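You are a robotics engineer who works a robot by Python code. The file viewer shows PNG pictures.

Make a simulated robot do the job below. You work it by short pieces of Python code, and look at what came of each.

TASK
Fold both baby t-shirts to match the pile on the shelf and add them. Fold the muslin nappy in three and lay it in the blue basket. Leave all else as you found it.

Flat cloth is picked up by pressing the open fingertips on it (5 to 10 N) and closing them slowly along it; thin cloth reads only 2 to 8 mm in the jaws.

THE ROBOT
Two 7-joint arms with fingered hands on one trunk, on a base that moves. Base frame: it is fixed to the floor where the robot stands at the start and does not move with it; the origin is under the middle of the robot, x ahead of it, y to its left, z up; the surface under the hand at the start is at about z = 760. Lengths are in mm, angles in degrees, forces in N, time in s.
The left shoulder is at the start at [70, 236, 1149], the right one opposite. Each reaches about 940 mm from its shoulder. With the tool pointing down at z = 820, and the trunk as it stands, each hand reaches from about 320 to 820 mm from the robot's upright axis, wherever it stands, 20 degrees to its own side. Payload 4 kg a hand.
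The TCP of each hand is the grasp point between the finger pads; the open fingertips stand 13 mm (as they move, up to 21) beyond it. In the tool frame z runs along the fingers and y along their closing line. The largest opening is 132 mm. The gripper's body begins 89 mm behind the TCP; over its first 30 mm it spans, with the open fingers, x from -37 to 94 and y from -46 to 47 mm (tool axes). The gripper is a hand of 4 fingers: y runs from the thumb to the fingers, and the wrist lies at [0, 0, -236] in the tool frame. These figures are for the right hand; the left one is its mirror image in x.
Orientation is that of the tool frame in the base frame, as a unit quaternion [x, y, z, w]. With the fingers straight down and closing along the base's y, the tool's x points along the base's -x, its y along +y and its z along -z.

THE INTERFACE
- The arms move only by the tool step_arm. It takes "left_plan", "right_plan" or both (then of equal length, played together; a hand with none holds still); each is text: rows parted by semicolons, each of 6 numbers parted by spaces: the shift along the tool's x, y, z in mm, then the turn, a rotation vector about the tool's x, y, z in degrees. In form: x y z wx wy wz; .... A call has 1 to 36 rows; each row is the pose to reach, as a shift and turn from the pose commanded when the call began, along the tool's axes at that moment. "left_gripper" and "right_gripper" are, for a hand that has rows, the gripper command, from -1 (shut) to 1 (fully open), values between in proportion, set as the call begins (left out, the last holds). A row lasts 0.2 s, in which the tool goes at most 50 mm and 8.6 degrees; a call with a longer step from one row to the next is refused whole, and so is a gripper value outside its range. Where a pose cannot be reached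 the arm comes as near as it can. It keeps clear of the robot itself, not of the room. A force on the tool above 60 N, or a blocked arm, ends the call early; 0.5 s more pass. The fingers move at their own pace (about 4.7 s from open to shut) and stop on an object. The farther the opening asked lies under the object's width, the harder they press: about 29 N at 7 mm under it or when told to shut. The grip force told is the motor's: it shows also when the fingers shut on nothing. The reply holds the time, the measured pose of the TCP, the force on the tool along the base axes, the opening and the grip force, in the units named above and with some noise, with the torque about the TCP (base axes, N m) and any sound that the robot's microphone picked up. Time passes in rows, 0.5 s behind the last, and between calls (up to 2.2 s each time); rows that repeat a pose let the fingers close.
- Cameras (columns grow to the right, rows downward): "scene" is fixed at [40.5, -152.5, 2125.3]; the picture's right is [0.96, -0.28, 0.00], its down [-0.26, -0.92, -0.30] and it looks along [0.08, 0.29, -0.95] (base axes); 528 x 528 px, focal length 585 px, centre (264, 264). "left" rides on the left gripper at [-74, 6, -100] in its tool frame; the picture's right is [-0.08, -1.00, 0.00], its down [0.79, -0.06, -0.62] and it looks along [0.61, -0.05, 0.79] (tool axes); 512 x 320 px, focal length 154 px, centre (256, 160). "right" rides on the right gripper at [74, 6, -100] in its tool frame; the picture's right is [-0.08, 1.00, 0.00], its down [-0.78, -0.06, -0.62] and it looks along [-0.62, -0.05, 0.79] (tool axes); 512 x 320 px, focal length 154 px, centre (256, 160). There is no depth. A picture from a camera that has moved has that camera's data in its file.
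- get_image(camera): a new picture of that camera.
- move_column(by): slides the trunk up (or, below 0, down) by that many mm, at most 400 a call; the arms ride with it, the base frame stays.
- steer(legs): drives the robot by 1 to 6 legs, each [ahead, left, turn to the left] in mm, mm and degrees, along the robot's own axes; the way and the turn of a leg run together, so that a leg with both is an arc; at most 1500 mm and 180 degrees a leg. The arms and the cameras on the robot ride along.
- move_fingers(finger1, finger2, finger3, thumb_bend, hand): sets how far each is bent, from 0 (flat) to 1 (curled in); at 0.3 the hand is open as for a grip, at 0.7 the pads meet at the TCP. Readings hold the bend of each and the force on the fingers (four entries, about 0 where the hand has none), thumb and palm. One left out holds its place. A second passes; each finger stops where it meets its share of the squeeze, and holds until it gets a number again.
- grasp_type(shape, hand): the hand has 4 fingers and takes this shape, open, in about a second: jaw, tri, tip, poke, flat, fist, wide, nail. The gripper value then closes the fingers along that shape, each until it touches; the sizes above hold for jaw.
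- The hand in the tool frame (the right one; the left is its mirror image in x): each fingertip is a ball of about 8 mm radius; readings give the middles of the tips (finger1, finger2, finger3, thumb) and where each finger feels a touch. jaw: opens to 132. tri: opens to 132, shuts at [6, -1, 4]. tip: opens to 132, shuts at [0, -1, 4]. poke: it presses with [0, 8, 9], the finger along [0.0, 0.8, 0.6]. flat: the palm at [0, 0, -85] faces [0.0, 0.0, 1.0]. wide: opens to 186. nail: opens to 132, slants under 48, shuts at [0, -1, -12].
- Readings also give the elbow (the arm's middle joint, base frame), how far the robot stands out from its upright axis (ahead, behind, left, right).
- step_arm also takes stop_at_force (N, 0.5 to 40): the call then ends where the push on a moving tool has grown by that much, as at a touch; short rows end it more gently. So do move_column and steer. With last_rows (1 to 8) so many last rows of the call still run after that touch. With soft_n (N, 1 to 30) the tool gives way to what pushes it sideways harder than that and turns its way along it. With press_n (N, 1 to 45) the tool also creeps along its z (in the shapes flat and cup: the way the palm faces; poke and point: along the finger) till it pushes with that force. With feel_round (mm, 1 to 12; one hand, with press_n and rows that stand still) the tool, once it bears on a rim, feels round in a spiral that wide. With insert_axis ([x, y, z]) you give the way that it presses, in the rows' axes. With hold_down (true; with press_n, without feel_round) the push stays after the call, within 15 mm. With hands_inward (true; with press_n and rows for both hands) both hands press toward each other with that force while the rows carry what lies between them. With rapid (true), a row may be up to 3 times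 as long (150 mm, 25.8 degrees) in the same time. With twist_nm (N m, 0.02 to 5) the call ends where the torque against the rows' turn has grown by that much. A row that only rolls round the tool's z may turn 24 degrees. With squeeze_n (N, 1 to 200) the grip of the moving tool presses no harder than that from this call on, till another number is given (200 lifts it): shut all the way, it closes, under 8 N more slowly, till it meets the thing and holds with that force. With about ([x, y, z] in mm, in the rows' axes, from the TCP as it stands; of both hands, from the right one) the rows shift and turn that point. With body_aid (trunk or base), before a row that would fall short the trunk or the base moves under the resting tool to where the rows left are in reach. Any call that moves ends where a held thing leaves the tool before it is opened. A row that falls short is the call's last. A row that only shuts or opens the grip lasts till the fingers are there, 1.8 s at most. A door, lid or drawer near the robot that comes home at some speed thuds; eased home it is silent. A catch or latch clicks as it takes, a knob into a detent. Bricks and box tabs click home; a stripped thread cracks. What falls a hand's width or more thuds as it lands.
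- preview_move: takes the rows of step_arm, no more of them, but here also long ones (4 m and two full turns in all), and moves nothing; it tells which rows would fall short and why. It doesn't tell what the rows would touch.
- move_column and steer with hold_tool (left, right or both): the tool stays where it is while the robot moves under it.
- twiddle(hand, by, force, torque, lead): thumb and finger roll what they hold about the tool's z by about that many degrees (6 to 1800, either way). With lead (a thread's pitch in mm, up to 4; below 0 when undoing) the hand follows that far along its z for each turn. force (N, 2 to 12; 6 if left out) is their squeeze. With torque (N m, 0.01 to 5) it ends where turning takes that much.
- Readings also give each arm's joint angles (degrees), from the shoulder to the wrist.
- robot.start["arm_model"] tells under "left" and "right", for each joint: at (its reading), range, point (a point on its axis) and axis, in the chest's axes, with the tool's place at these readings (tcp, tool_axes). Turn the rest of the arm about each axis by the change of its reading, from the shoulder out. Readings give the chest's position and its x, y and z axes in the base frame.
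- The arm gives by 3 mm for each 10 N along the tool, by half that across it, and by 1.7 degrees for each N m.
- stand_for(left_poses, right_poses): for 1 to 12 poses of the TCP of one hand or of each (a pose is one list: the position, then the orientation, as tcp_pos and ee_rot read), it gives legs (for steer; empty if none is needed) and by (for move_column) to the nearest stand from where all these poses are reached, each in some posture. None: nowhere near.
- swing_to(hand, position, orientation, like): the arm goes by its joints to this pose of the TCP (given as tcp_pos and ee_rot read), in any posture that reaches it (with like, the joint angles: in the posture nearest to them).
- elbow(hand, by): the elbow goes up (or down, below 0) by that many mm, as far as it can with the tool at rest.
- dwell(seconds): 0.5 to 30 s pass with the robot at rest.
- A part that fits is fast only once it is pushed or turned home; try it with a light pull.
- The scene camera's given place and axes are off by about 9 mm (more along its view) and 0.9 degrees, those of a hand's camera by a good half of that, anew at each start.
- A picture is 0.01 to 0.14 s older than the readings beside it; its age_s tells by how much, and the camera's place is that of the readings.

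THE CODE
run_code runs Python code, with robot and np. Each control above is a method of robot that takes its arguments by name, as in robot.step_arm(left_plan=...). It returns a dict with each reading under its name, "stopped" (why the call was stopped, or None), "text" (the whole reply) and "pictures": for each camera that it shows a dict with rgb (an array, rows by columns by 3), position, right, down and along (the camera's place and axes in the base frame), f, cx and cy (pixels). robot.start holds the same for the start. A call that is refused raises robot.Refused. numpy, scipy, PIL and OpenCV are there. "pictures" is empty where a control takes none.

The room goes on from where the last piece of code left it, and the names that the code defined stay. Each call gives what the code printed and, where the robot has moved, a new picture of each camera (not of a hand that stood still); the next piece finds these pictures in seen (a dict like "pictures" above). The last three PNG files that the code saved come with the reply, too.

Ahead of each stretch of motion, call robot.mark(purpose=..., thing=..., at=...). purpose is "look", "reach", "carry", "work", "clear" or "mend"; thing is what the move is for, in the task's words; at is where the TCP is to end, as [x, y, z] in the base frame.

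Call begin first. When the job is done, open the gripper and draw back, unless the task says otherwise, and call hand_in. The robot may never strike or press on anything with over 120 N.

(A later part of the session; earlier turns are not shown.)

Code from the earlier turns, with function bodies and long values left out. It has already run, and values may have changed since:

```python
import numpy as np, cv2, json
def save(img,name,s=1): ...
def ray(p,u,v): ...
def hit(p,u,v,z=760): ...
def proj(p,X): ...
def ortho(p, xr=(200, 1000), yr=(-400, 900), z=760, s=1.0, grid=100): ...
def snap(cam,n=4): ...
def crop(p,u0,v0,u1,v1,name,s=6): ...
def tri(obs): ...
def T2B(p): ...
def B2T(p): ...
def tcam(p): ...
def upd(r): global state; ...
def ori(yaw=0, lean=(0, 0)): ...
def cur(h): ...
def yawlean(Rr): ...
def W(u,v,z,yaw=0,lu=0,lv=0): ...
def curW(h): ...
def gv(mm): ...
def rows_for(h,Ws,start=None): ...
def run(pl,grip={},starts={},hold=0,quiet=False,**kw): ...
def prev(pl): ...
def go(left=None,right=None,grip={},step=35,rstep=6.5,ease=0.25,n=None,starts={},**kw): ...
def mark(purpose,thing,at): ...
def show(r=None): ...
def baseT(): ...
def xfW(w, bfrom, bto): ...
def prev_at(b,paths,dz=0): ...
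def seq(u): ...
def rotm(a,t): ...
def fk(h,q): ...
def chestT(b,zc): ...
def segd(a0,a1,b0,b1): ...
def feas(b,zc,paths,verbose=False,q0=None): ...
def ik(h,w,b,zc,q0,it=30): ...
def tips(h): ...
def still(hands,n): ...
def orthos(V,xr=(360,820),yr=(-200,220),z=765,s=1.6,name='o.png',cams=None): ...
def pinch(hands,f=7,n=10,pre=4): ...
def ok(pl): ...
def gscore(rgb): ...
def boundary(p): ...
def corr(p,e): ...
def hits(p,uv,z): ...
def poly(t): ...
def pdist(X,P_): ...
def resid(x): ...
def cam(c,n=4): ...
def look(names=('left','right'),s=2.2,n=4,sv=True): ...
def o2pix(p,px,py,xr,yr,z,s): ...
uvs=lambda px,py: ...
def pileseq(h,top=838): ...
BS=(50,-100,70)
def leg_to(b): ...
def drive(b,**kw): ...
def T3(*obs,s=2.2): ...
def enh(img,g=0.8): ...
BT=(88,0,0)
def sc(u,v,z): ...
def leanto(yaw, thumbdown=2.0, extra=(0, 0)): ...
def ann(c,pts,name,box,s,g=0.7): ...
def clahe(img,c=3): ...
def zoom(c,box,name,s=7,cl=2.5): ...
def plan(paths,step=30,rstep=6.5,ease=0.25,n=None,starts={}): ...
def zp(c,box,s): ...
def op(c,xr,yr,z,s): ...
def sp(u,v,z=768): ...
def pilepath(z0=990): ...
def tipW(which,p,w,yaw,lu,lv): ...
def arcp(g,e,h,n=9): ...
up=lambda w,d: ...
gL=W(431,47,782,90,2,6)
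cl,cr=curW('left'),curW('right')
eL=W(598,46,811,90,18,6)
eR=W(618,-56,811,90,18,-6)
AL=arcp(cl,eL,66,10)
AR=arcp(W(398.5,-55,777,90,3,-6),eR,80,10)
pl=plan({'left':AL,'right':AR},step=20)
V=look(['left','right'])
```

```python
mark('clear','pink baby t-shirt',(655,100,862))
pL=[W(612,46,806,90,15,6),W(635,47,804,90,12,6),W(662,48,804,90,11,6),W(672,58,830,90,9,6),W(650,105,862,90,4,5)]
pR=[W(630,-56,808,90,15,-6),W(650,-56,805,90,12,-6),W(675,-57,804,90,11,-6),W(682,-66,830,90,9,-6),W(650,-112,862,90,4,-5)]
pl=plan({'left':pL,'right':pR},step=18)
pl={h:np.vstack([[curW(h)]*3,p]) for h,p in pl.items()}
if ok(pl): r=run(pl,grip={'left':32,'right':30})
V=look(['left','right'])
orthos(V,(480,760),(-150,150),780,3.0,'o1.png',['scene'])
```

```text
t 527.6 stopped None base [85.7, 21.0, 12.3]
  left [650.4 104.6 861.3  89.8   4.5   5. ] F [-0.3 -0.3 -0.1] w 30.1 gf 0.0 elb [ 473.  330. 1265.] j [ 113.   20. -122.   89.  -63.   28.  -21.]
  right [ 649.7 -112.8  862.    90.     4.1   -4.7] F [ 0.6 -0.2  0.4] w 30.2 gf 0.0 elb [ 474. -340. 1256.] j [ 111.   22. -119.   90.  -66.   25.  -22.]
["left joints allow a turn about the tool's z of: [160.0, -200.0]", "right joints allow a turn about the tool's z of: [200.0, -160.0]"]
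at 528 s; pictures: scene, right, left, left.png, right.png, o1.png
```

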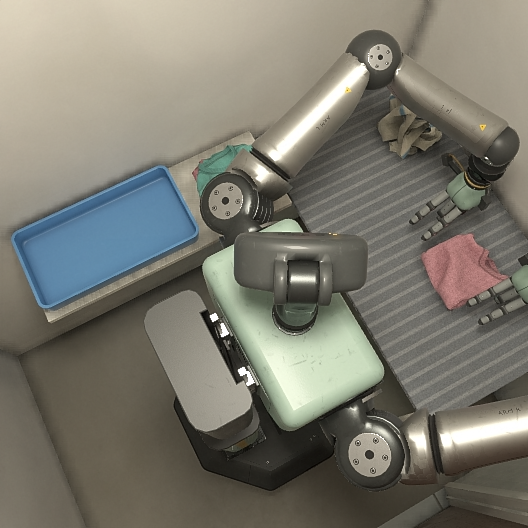

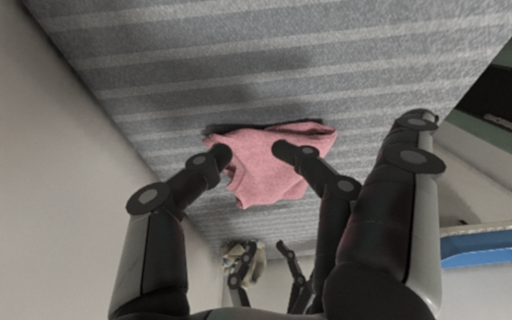

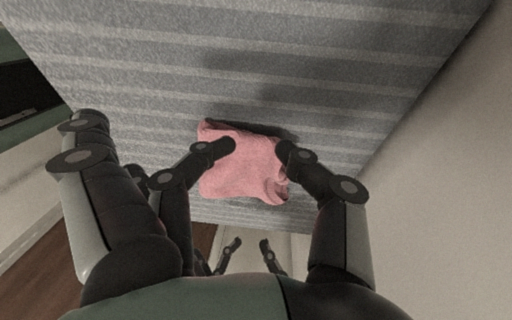

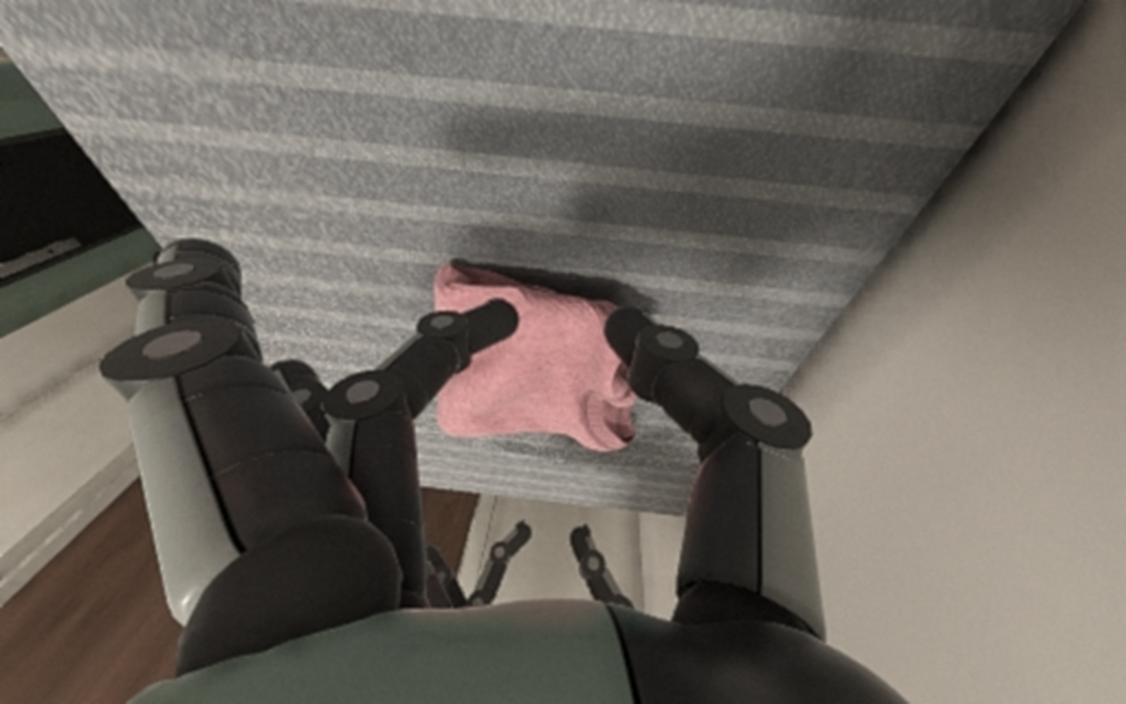

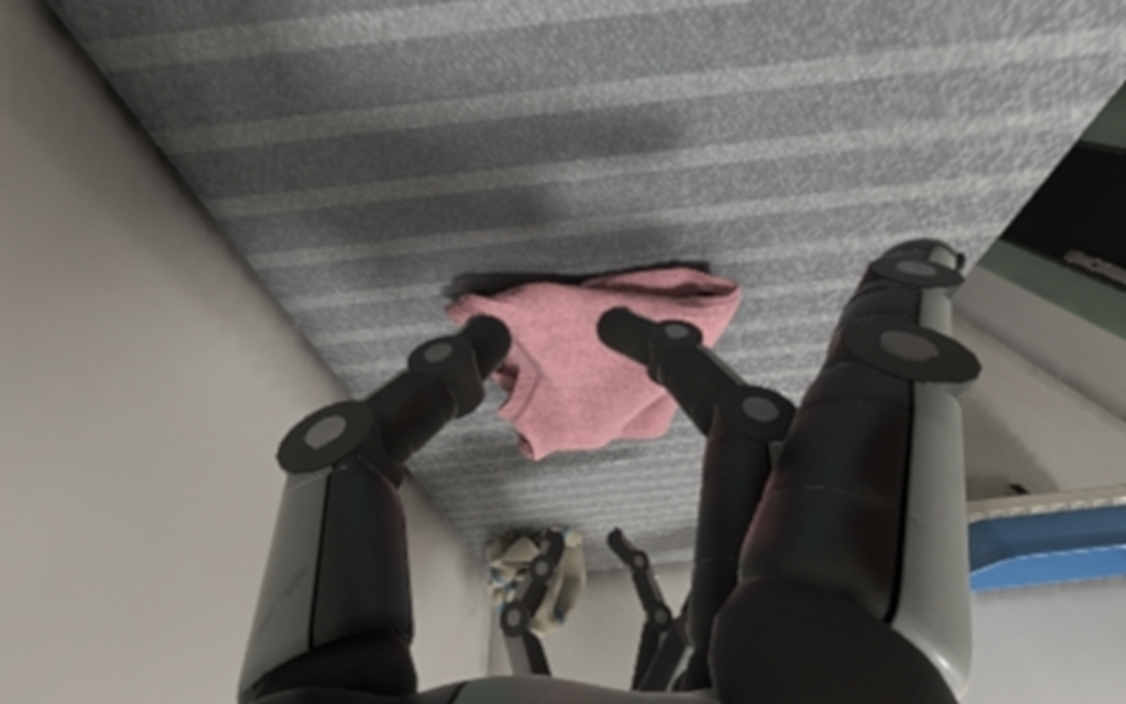

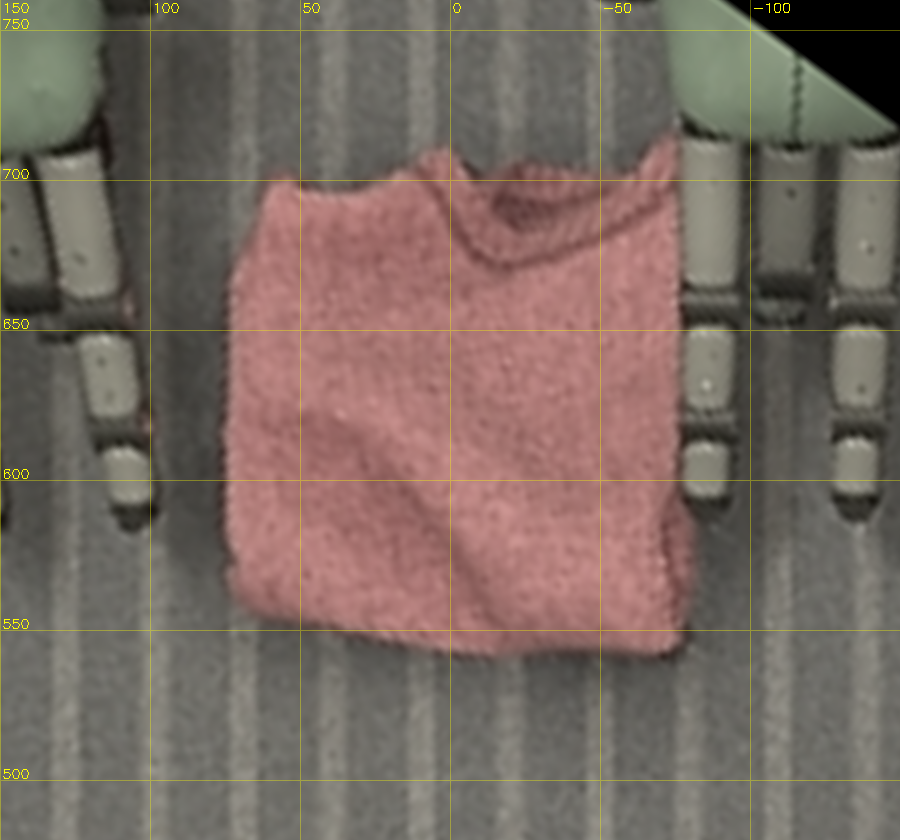

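```python
V=look(sv=False,n=6)
bR=(195,110,345,220); bL=(185,110,305,215); bS=(410,225,515,320)
zoom('right',bR,'a.png',7,2);zoom('left',bL,'b.png',8,2);zoom('scene',bS,'c.png',9,2)
```

```text
at 528 s; pictures: a.png, b.png, c.png
```

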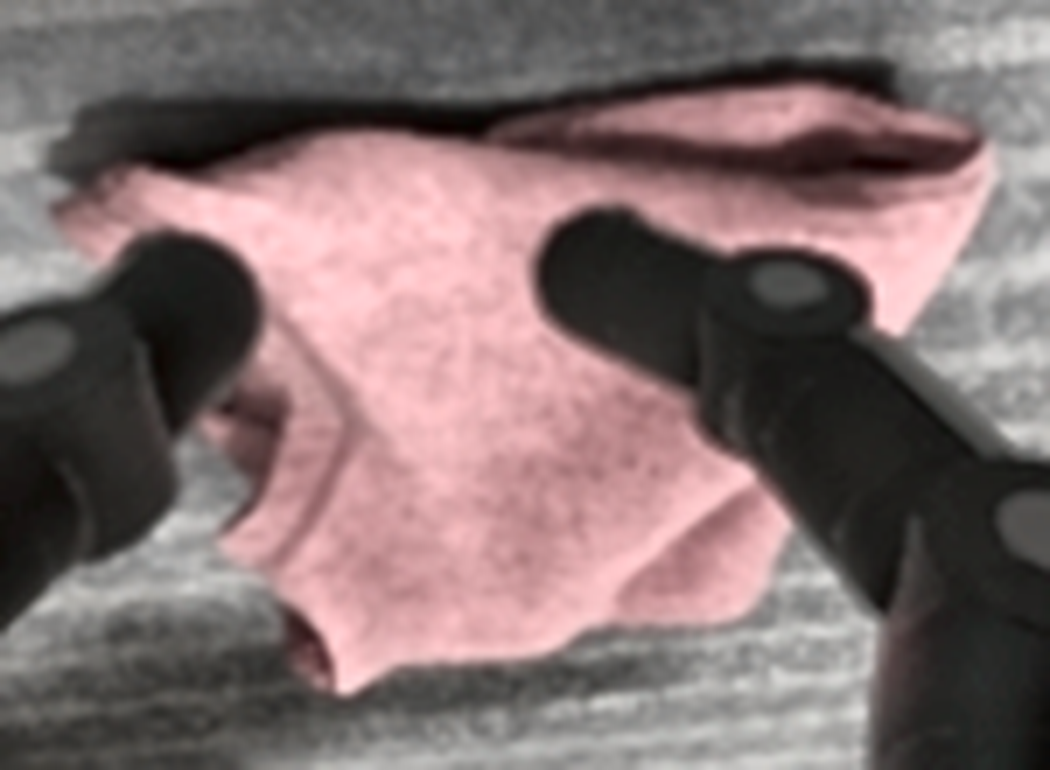

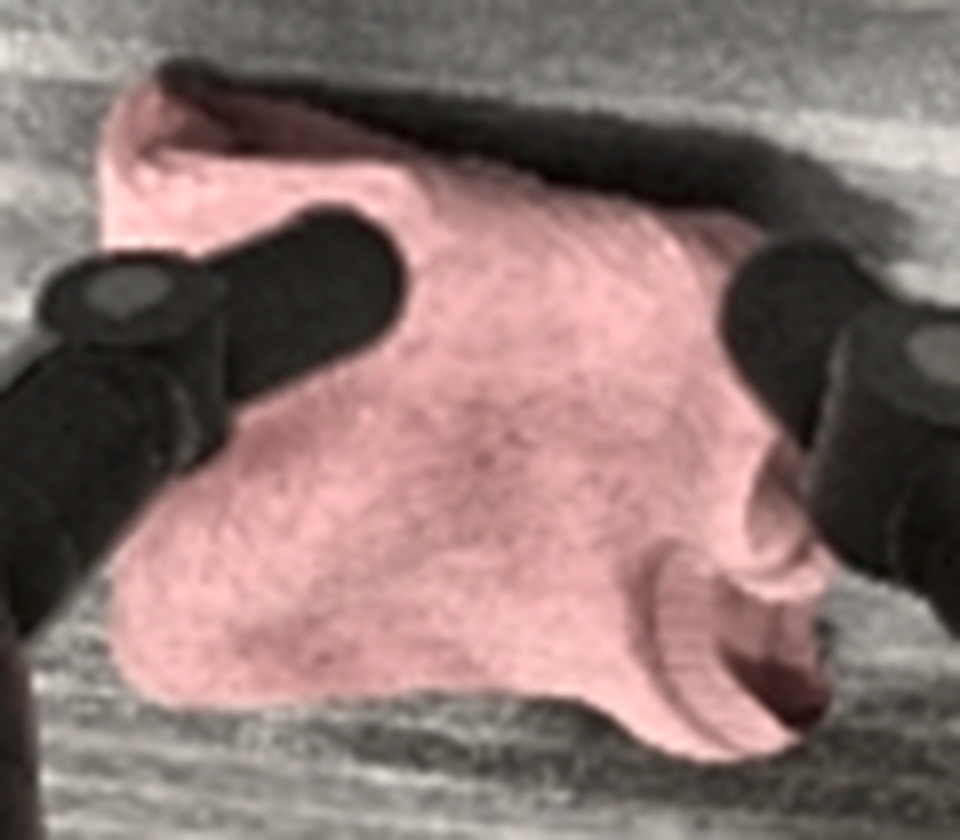

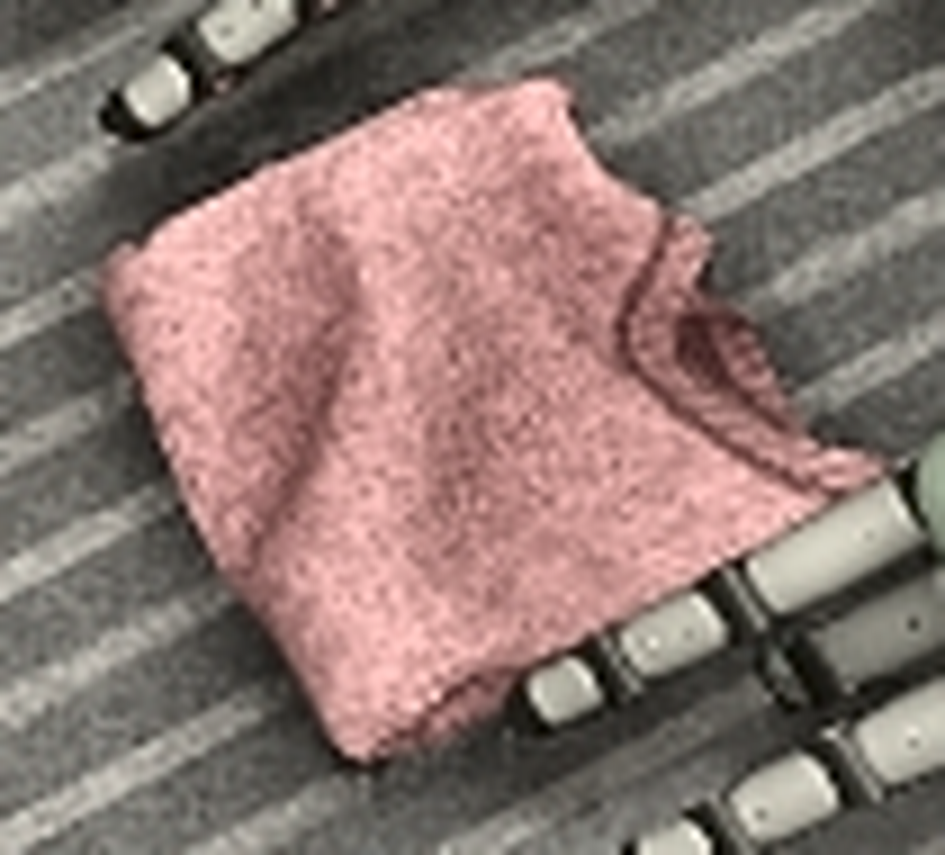

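```python
R_=zp('right',bR,7);L_=zp('left',bL,8);S_=zp('scene',bS,9)
print('collar bottom',tri([R_(352,420),L_(655,575),S_(628,340)]))
print('L collar tip',tri([R_(220,542),L_(770,595),S_(708,240)]))
print('R collar tip',tri([R_(55,210),L_(810,730),S_(880,465)]))
print('R collar base',tri([R_(130,170),L_(740,760)]))
print('L shoulder',tri([R_(345,692),S_(555,85)]))
print('fold R',tri([R_(990,160),L_(150,690),S_(355,760)]))
print('fold L',tri([R_(765,600),L_(110,130),S_(105,285)]))
print('R side',[hit(V['right'],*R_(x,y)[1:],795) for x,y in [(210,175),(300,140),(380,130),(480,140),(600,155)]])
print('L side',[hit(V['left'],*L_(x,y)[1:],795) for x,y in [(170,160),(400,165),(500,172),(650,212),(740,215)]])
```

```text
collar bottom (array([667.5, -16.1, 791.1]), [3.5, 2.5, 2.5])
L collar tip (array([693.8,  -2.5, 806.7]), [2.1, 3.6, 1.6])
R collar tip (array([712.3, -75.5, 785.1]), [1.6, 2.2, 2.3])
R collar base (array([696.8, -86.8, 790. ]), [1.9, 1.9])
L shoulder (array([677.7,  51.6, 815.9]), [1.9, 1.9])
fold R (array([546.2, -76.7, 794.7]), [3.5, 8.5, 7.2])
fold L (array([562.4,  69.5, 784.3]), [6.0, 6.2, 6.3])
R side [array([680.4, -87.7, 795. ]), array([664.4, -92.5, 795. ]), array([651. , -92.8, 795. ]), array([634.5, -88.7, 795. ]), array([613.9, -83.1, 795. ])]
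L side [array([583.2,  74. , 795. ]), array([619.4,  77.6, 795. ]), array([634.8,  78.4, 795. ]), array([658.2,  74.1, 795. ]), array([671.9,  75.3, 795. ])]
at 528 s; pictures: none, as the robot has not moved
```

```python
gL=W(643,35,790,90,4,7); gR=W(645,-60,790,90,4,-7)
pL=[W(646,60,850,90,4,6),up(gL,30),gL]; pR=[W(647,-82,850,90,4,-6),up(gR,30),gR]
print(feas(BT,1148.5,{'left':pL,'right':pR}))
mark('reach','pink baby t-shirt',gL[:3])
pl=plan({'left':pL,'right':pR},step=18)
if ok(pl): r=run(pl,grip={'left':46,'right':46})
V=look(['left','right'])
```

```text
(np.float64(0.0), 24, 118)
t 530.3 stopped None base [85.7, 21.0, 12.3]
  left [643.6  35.1 790.   90.2   3.7   6.7] F [-0.4 -0.8  0.8] w 44.0 gf 0.0 elb [ 496.  286. 1214.] j [ 103.   12. -120.   85.  -58.   20.  -16.]
  right [644.9 -59.2 790.3  90.1   4.   -6.9] F [ 0.3 -0.6  0.4] w 45.8 gf 0.0 elb [ 495. -308. 1206.] j [ 102.   17. -118.   86.  -61.   19.  -19.]
["left joints allow a turn about the tool's z of: [170.0, -200.0]", "right joints allow a turn about the tool's z of: [200.0, -170.0]"]
at 531 s; pictures: scene, right, left, left.png, right.png
```

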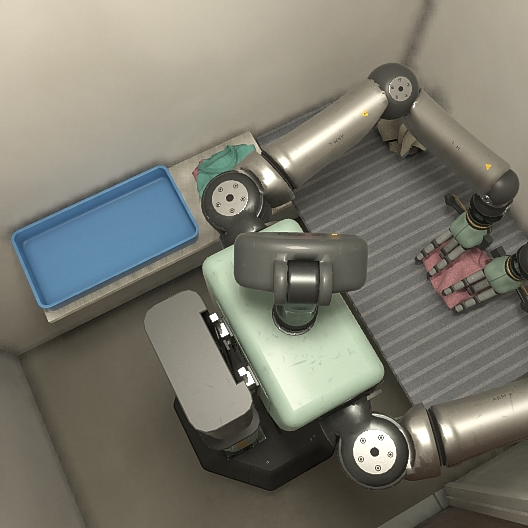

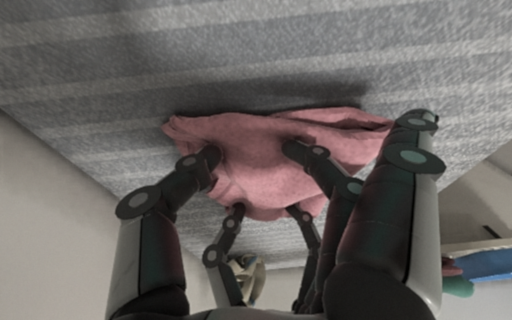

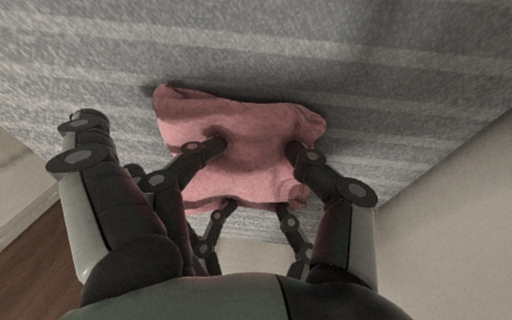

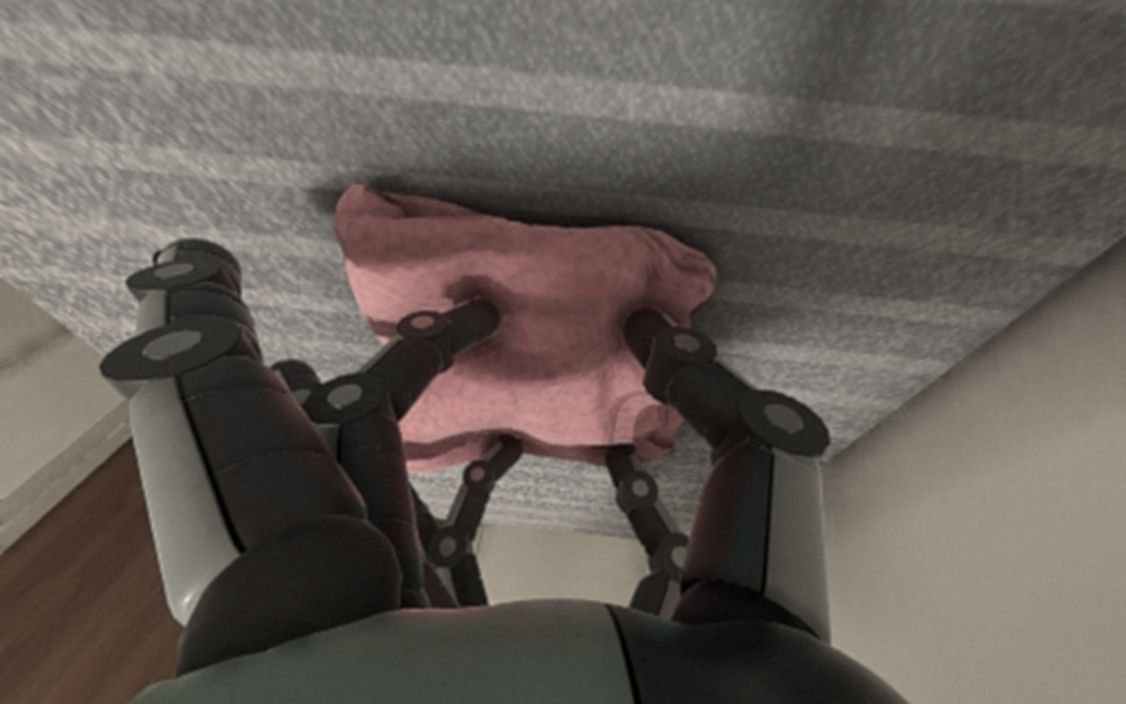

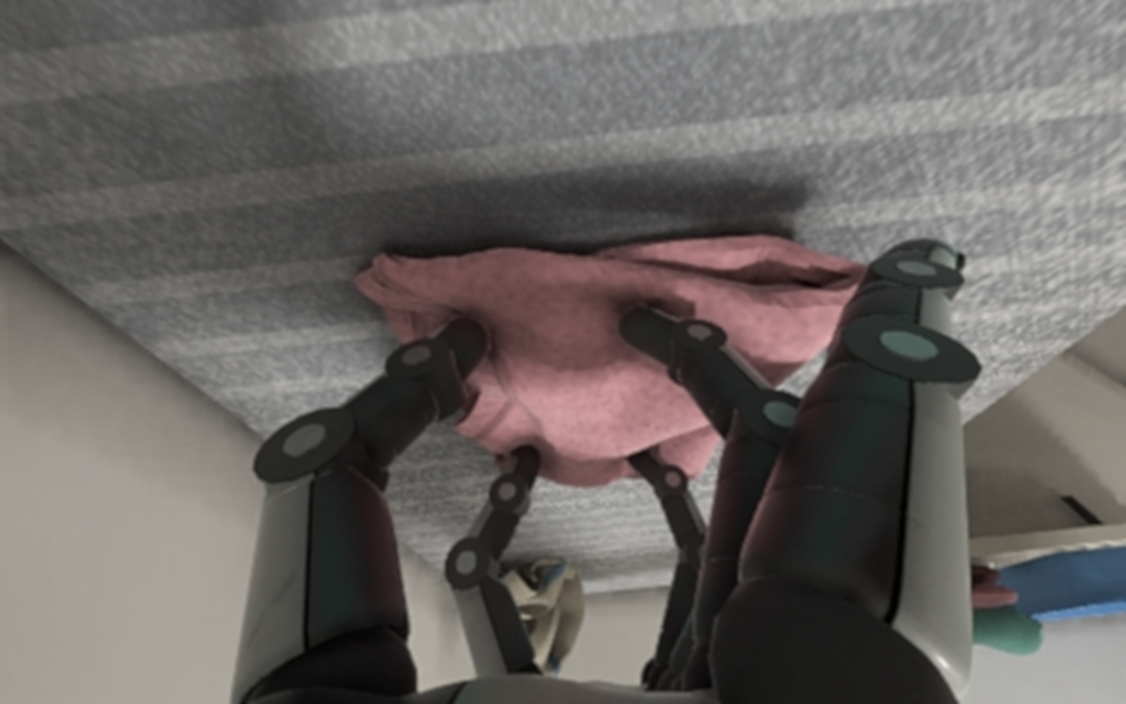

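```python
mark('work','pink baby t-shirt',gL[:3])
pl=plan({'left':[W(643,35,782,90,3,7)],'right':[W(645,-60,782,90,3,-7)]},n=1)
r=run(pl,quiet=True)
r=pinch(['left','right'],f=9,n=11,pre=4)
V=look(['left','right'])
lay=[(352,1000),(364,985),(392,965),(418,938),(433,908)]
LL=[W(193,v,z,180,-7,3) for v,z in lay]; LR=[W(288,v,z,180,7,3) for v,z in lay]
print(feas(BS,1148.5,{'left':LL,'right':LR},verbose=True))
print(xfW(LL[0],BS,BT),xfW(LR[0],BS,BT))
```

```text
touch [('left', array([643.6,  35.1, 784.9]), 9.7), ('right', array([645. , -59.4, 780.2]), 7.5)]
t 538.7 stopped None base [85.7, 21.0, 12.3]
  left [644.5  34.  781.6  90.1   2.3   7.2] F [ 2.  -0.   8.8] w 11.0 gf 28.8 elb [ 497.  288. 1208.] j [ 102.   13. -120.   86.  -57.   18.  -15.]
  right [646.1 -58.8 777.4  89.9   2.8  -7. ] F [ 1.9 -1.1  8.7] w 15.8 gf 29.2 elb [ 496. -309. 1198.] j [ 100.   17. -118.   86.  -60.   16.  -19.]
["left joints allow a turn about the tool's z of: [170.0, -200.0]", "right joints allow a turn about the tool's z of: [200.0, -170.0]"]
0 left [ 134.   17. -118.  107.  -56.   36.   23.] err 0.0 0.0 marg 28.0 j 5 elb [-133.  311. 1374.] wr [ 164.  364. 1234.]
0 right [ 133.   17. -124.   98.  -60.   44.  -30.] err 0.0 0.0 marg 23.0 j 3 elb [ 458.  100. 1368.] wr [ 317.  364. 1234.]
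   arm dist 118
1 left [ 132.   17. -119.  106.  -56.   35.   21.] err 0.0 0.0 marg 28.0 j 3 elb [-129.  318. 1364.] wr [ 164.  376. 1219.]
1 right [ 131.   16. -124.   96.  -60.   43.  -31.] err 0.0 0.0 marg 23.0 j 3 elb [ 455.  112. 1357.] wr [ 317.  376. 1219.]
   arm dist 118
2 left [ 128.   17. -120.  101.  -57.   33.   16.] err 0.0 0.0 marg 27.0 j 3 elb [-124.  331. 1346.] wr [ 164.  404. 1199.]
2 right [ 126.   13. -125.   89.  -60.   42.  -34.] err 0.0 0.0 marg 22.0 j 3 elb [ 442.  136. 1339.] wr [ 317.  404. 1199.]
   arm dist 118
3 left [ 124.   17. -121.   97.  -58.   31.   12.] err 0.0 0.0 marg 26.0 j 3 elb [-117.  345. 1323.] wr [ 164.  430. 1172.]
3 right [ 122.   10. -125.   82.  -61.   41.  -37.] err 0.0 0.0 marg 22.0 j 3 elb [ 430.  158. 1315.] wr [ 317.  430. 1172.]
   arm dist 118
4 left [ 119.   17. -121.   94.  -58.   28.    9.] err 0.0 0.0 marg 26.0 j 3 elb [-112.  357. 1300.] wr [ 164.  445. 1142.]
4 right [ 117.    8. -125.   78.  -61.   39.  -39.] err 0.0 0.0 marg 22.0 j 3 elb [ 425.  174. 1290.] wr [ 317.  445. 1142.]
   arm dist 118
(np.float64(0.0), 22, 118)
[ 561.6   20.2 1000.   110.     0.4    7.6] [ 594.1  -69.1 1000.   110.     5.2   -5.6]
at 539 s; pictures: scene, right, left, left.png, right.png
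```

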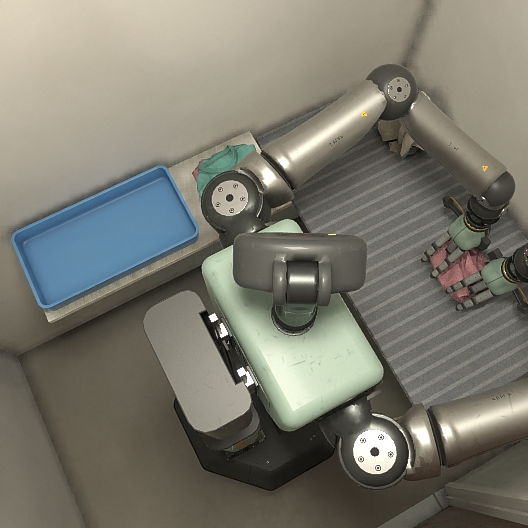

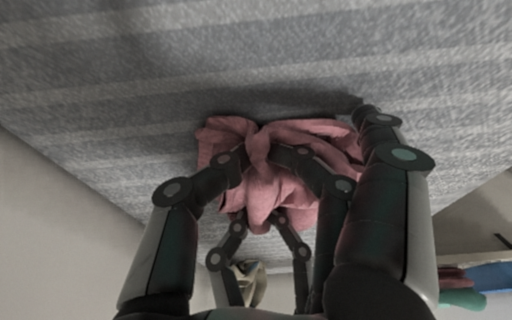

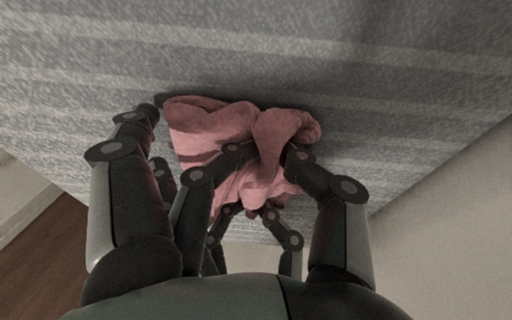

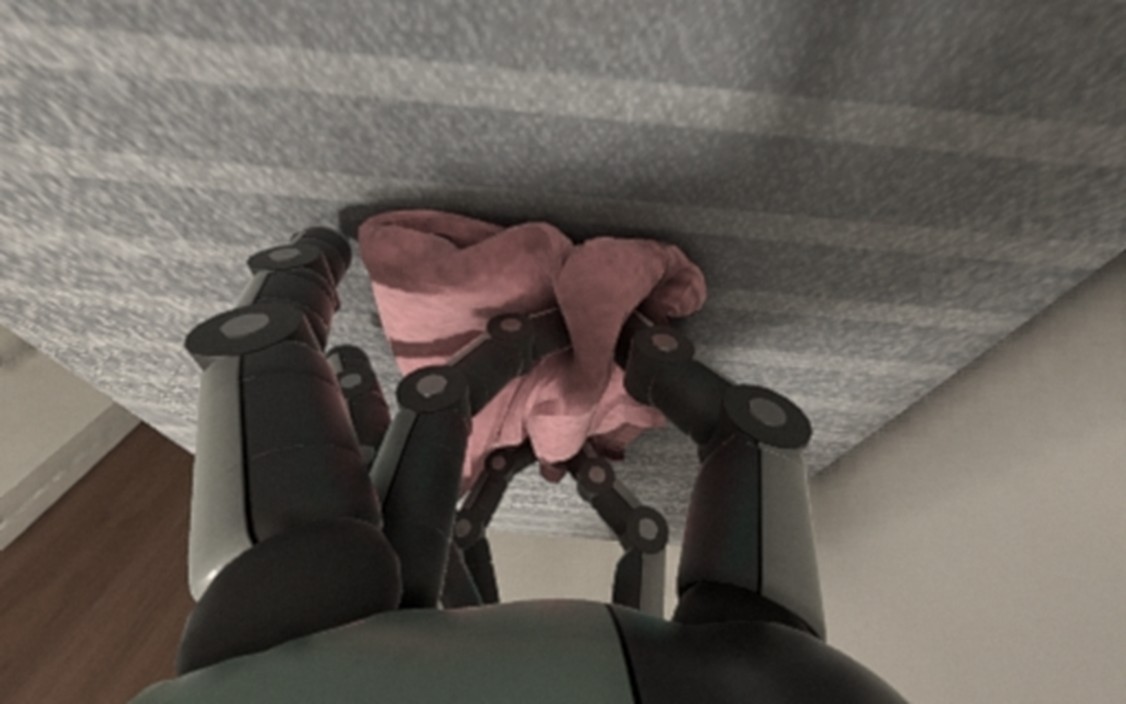

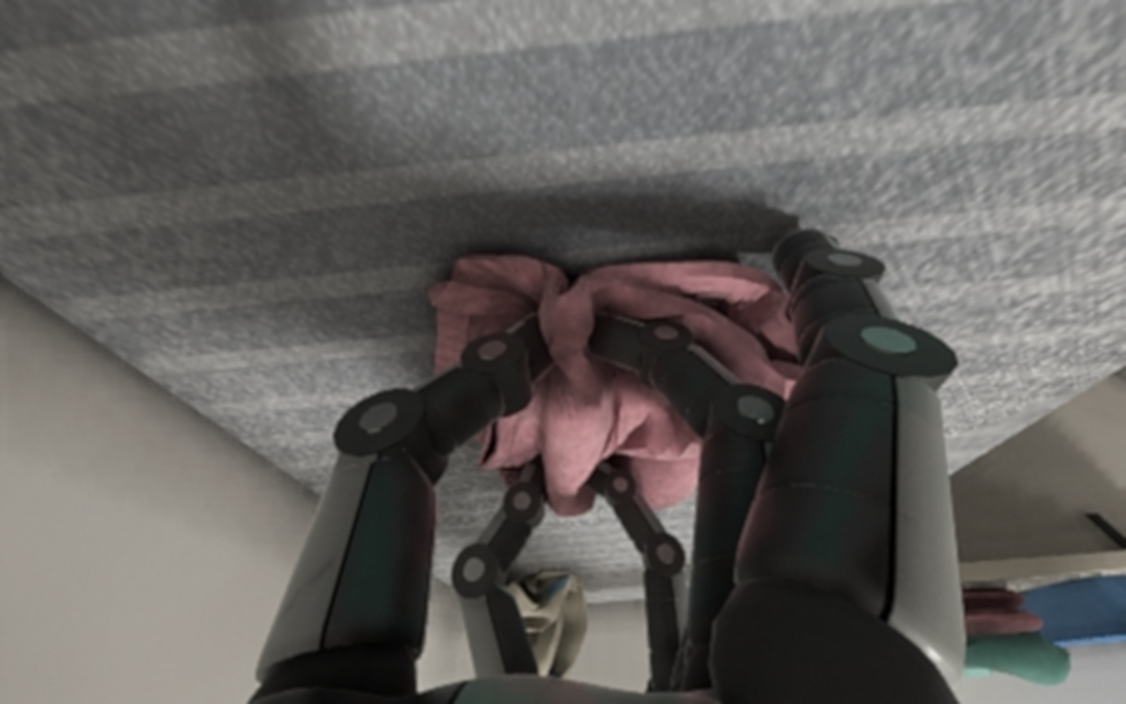

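```python
mark('carry','pink baby t-shirt',(562,20,1010))
cl,cr=curW('left'),curW('right')
pl=plan({'left':[W(642,34,810,90,2,7),W(630,33,862,92,2,7)],'right':[W(644,-59,808,90,3,-7),W(635,-60,862,92,3,-7)]},step=16)
r=run(pl)
V=look(['left','right'])
```

```text
t 541.4 stopped None base [85.7, 21.0, 12.3]
  left [629.   33.6 857.9  92.    2.8   7.2] F [-0.8 -0.8 -0.4] w 10.6 gf 28.5 elb [ 484.  305. 1251.] j [ 109.   16. -115.   92.  -63.   22.  -11.]
  right [633.9 -60.6 857.9  91.7   3.2  -7. ] F [ 0.3 -0.2  0.1] w 15.2 gf 29.2 elb [ 482. -325. 1244.] j [ 108.   20. -114.   92.  -66.   21.  -18.]
["left joints allow a turn about the tool's z of: [180.0, -190.0]", "right joints allow a turn about the tool's z of: [190.0, -170.0]"]
at 542 s; pictures: scene, right, left, left.png, right.png
```

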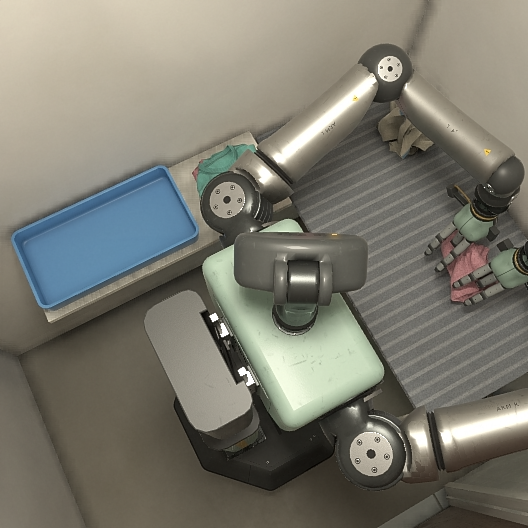

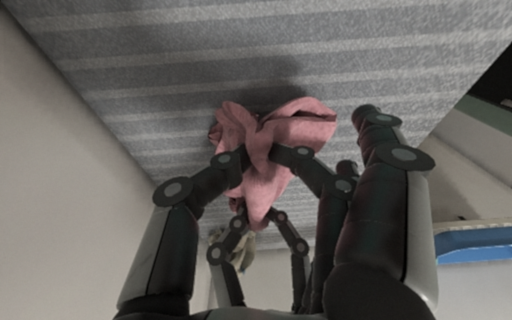

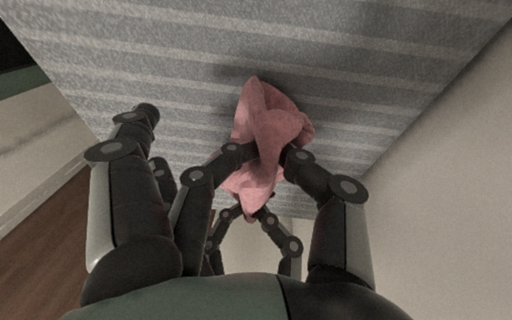

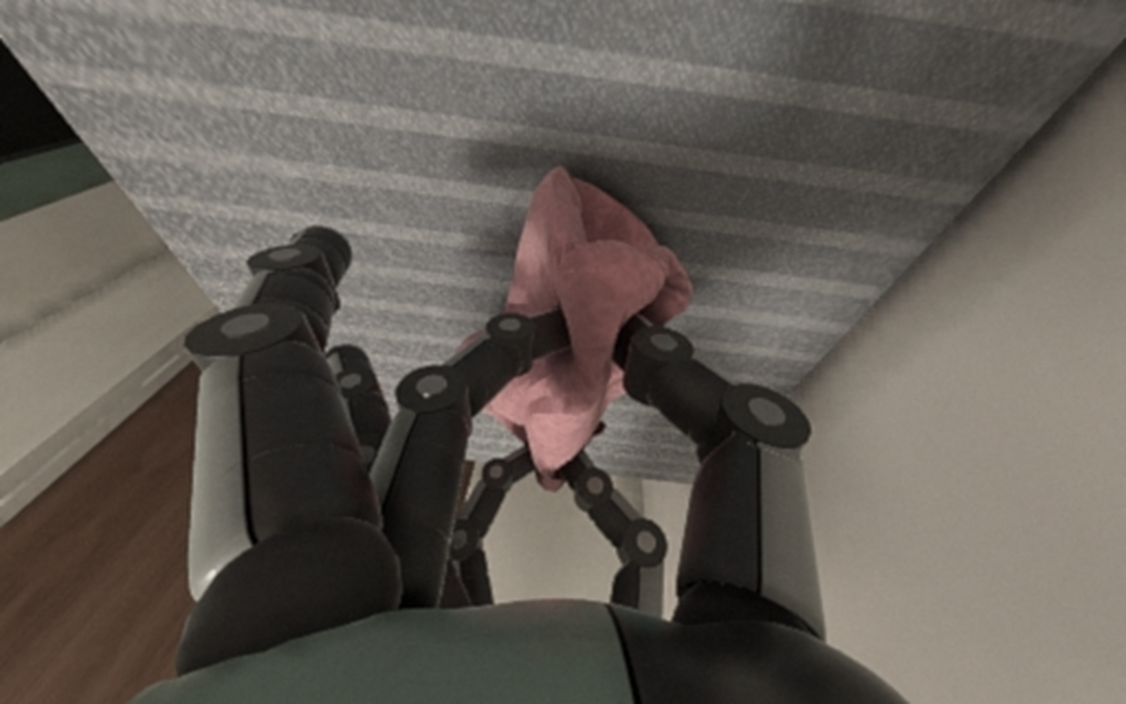

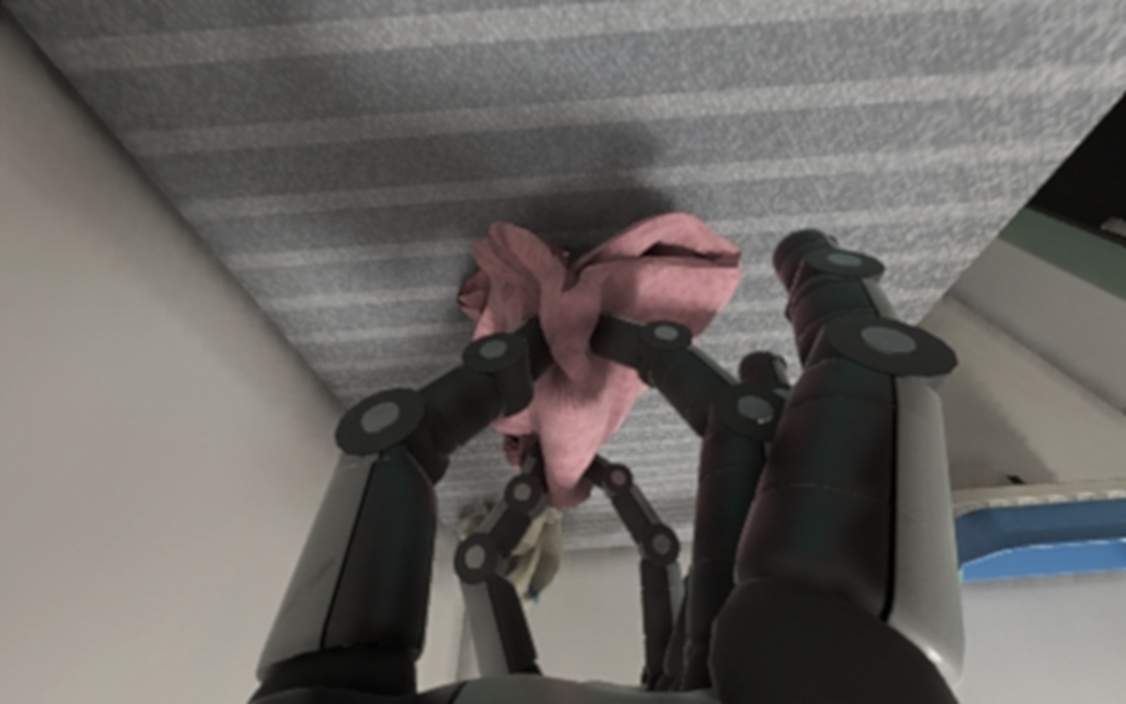

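```python
V=look(sv=False,n=6)
bR=(195,85,345,240); bL=(195,65,325,230); bS=(420,225,520,320)
zoom('right',bR,'a.png',7,3);zoom('left',bL,'b.png',7,3);zoom('scene',bS,'c.png',9,2)
```

```text
at 542 s; pictures: a.png, b.png, c.png
```

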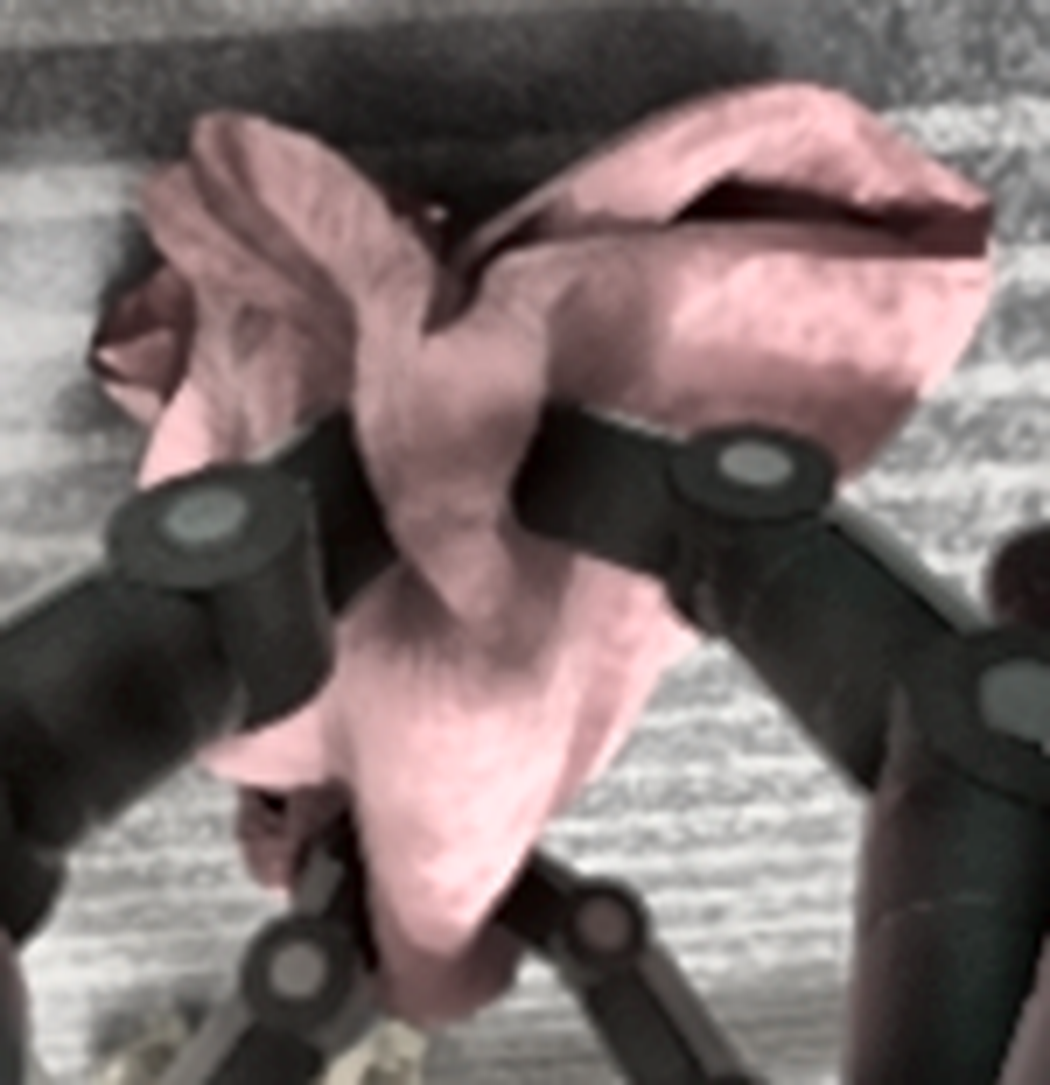

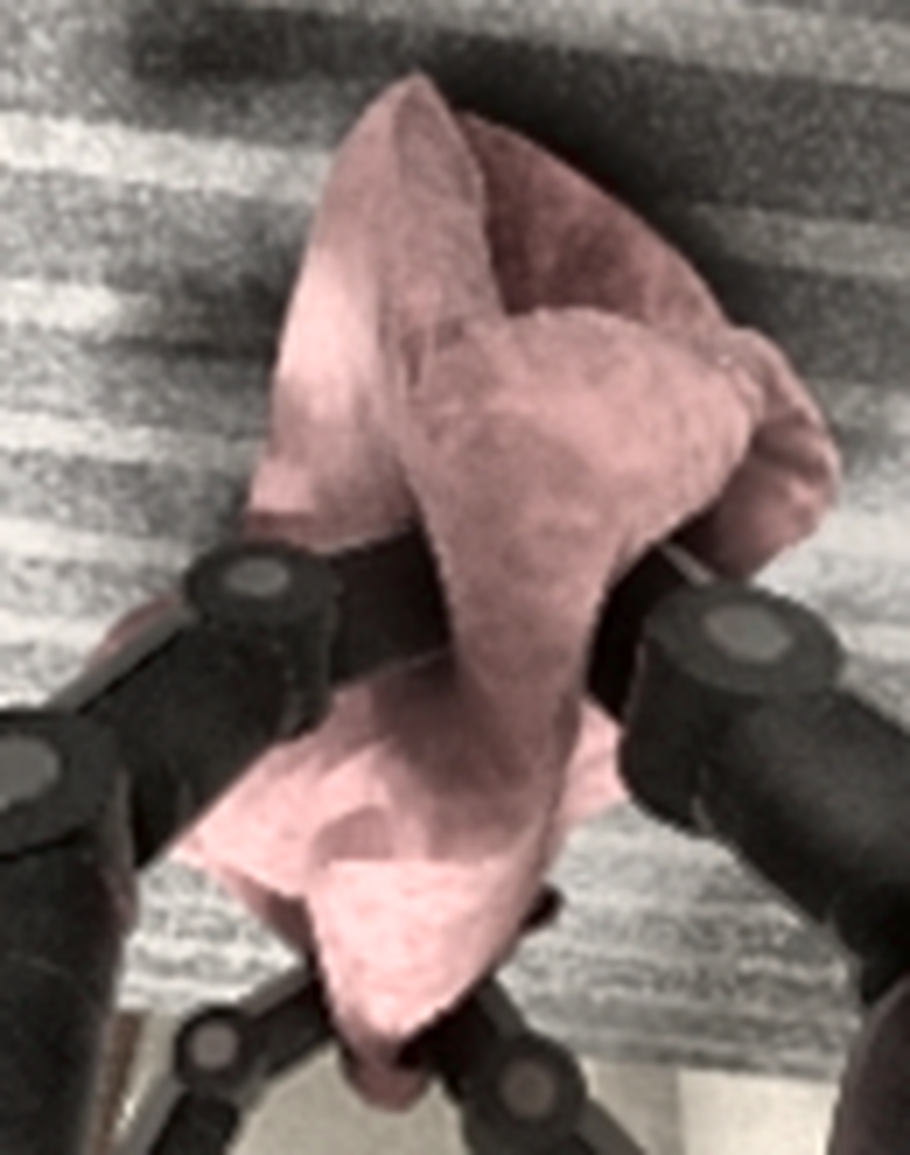

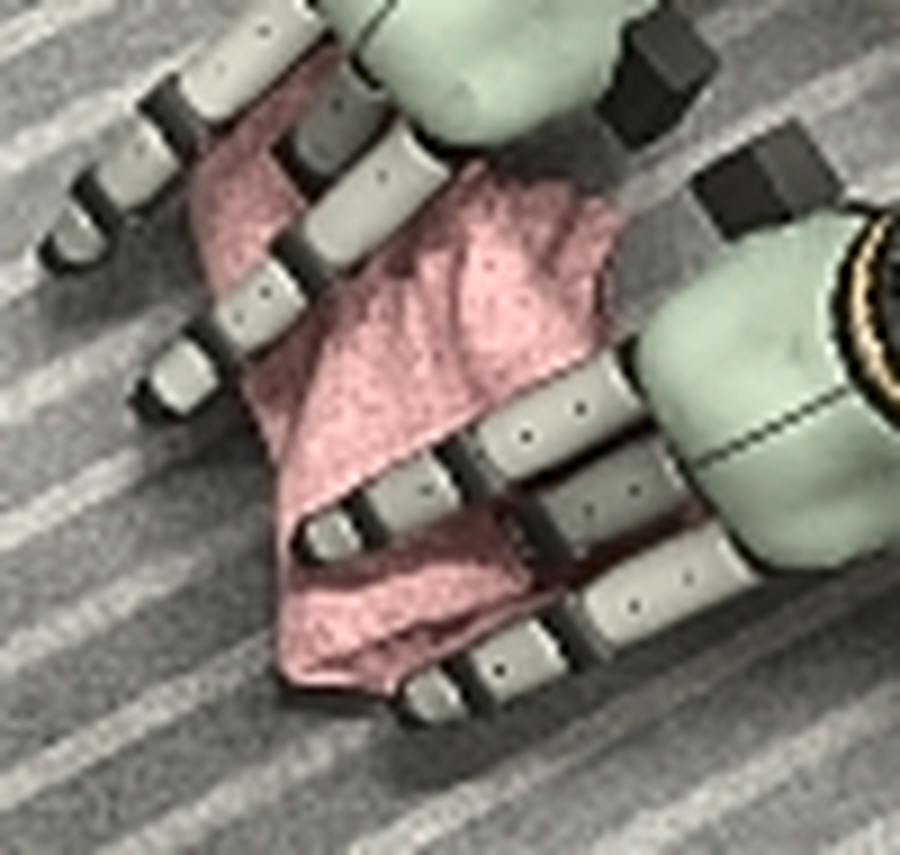

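```python
R_=zp('right',bR,7);L_=zp('left',bL,7);S_=zp('scene',bS,9)
print('L fold corner',tri([L_(415,75),S_(195,190)]),[hit(V['left'],*L_(415,75)[1:],z) for z in (770,790,810)])
print('L bottom edge',[hit(V['left'],*L_(x,y)[1:],768) for x,y in [(470,115),(560,160),(650,235),(720,320)]])
print('R fold corner',tri([R_(990,230),S_(285,680)]))
print('hem seen from right',[hit(V['right'],*R_(x,y)[1:],772) for x,y in [(95,360),(160,265),(150,420)]])
orthos(V,(520,740),(-130,130),775,3.5,'o1.png',['scene'])
```

```text
L fold corner (array([616.8,  65.5, 781.6]), [1.7, 1.7]) [array([617.4,  60.6, 770. ]), array([618.3,  66.8, 790. ]), array([619.3,  73.1, 810. ])]
L bottom edge [array([626.4,  55.3, 768. ]), array([641.5,  50.5, 768. ]), array([658.6,  40.5, 768. ]), array([674.4,  27.3, 768. ])]
R fold corner (array([548.6, -60. , 813.3]), [2.1, 2.1])
hem seen from right [array([691.6, -16.9, 772. ]), array([674.7, -36.6, 772. ]), array([684.7,  -1.1, 772. ])]
at 542 s; pictures: o1.png
```

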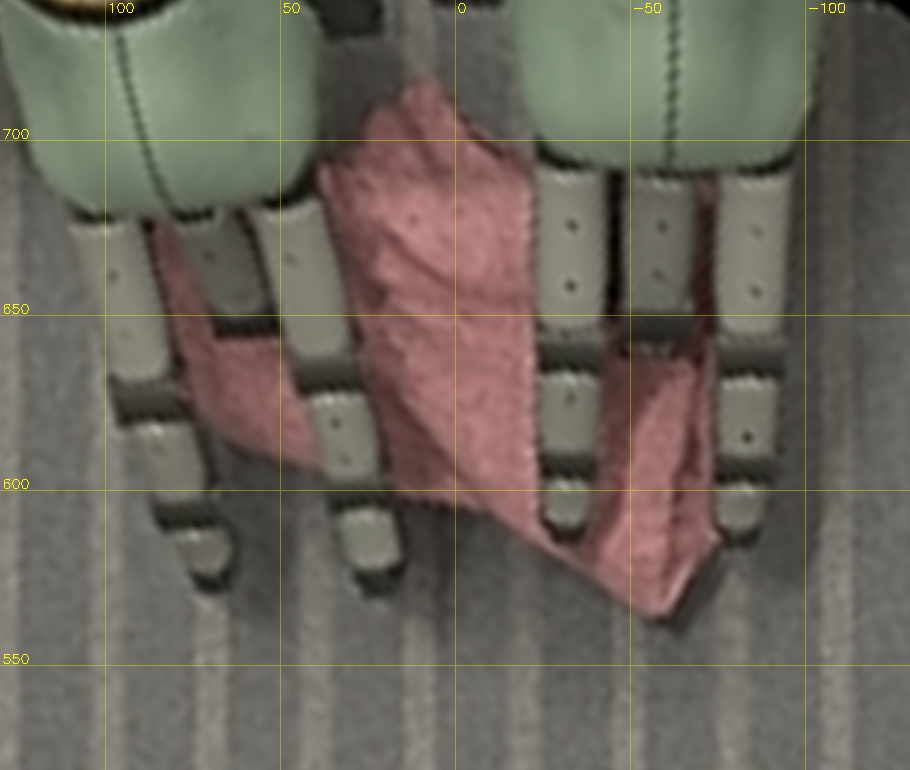

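```python
mark('mend','pink baby t-shirt',(642,34,796))
pL=[W(606,28,840,92,4,7),W(602,28,816,92,6,7),W(622,31,803,91,8,7),W(642,35,797,90,8,7)]
pR=[W(630,-60,836,91,4,-7),W(630,-60,812,91,6,-7),W(637,-60,798,90,7,-7),W(645,-59,790,90,8,-7)]
print(feas(BT,1148.5,{'left':pL,'right':pR}))
pl=plan({'left':pL,'right':pR},step=14)
r=run(pl)
V=look(['left','right'])
orthos(V,(500,740),(-130,130),780,3.5,'o1.png',['scene'])
```

```text
(np.float64(0.0), 25, 114)
t 544.1 stopped None base [85.7, 21.0, 12.3]
  left [642.1  35.1 797.2  89.9   8.    6.7] F [-0.8 -1.4  0.7] w 10.2 gf 29.0 elb [ 498.  275. 1214.] j [ 103.   10. -121.   80.  -60.   27.  -18.]
  right [644.8 -58.7 790.2  90.2   7.7  -7. ] F [ 0.3 -0.3  1.6] w 15.0 gf 28.5 elb [ 498. -298. 1199.] j [ 100.   15. -117.   81.  -64.   23.  -23.]
["left joints allow a turn about the tool's z of: [170.0, -200.0]", "right joints allow a turn about the tool's z of: [200.0, -160.0]"]
at 545 s; pictures: scene, right, left, left.png, right.png, o1.png
```

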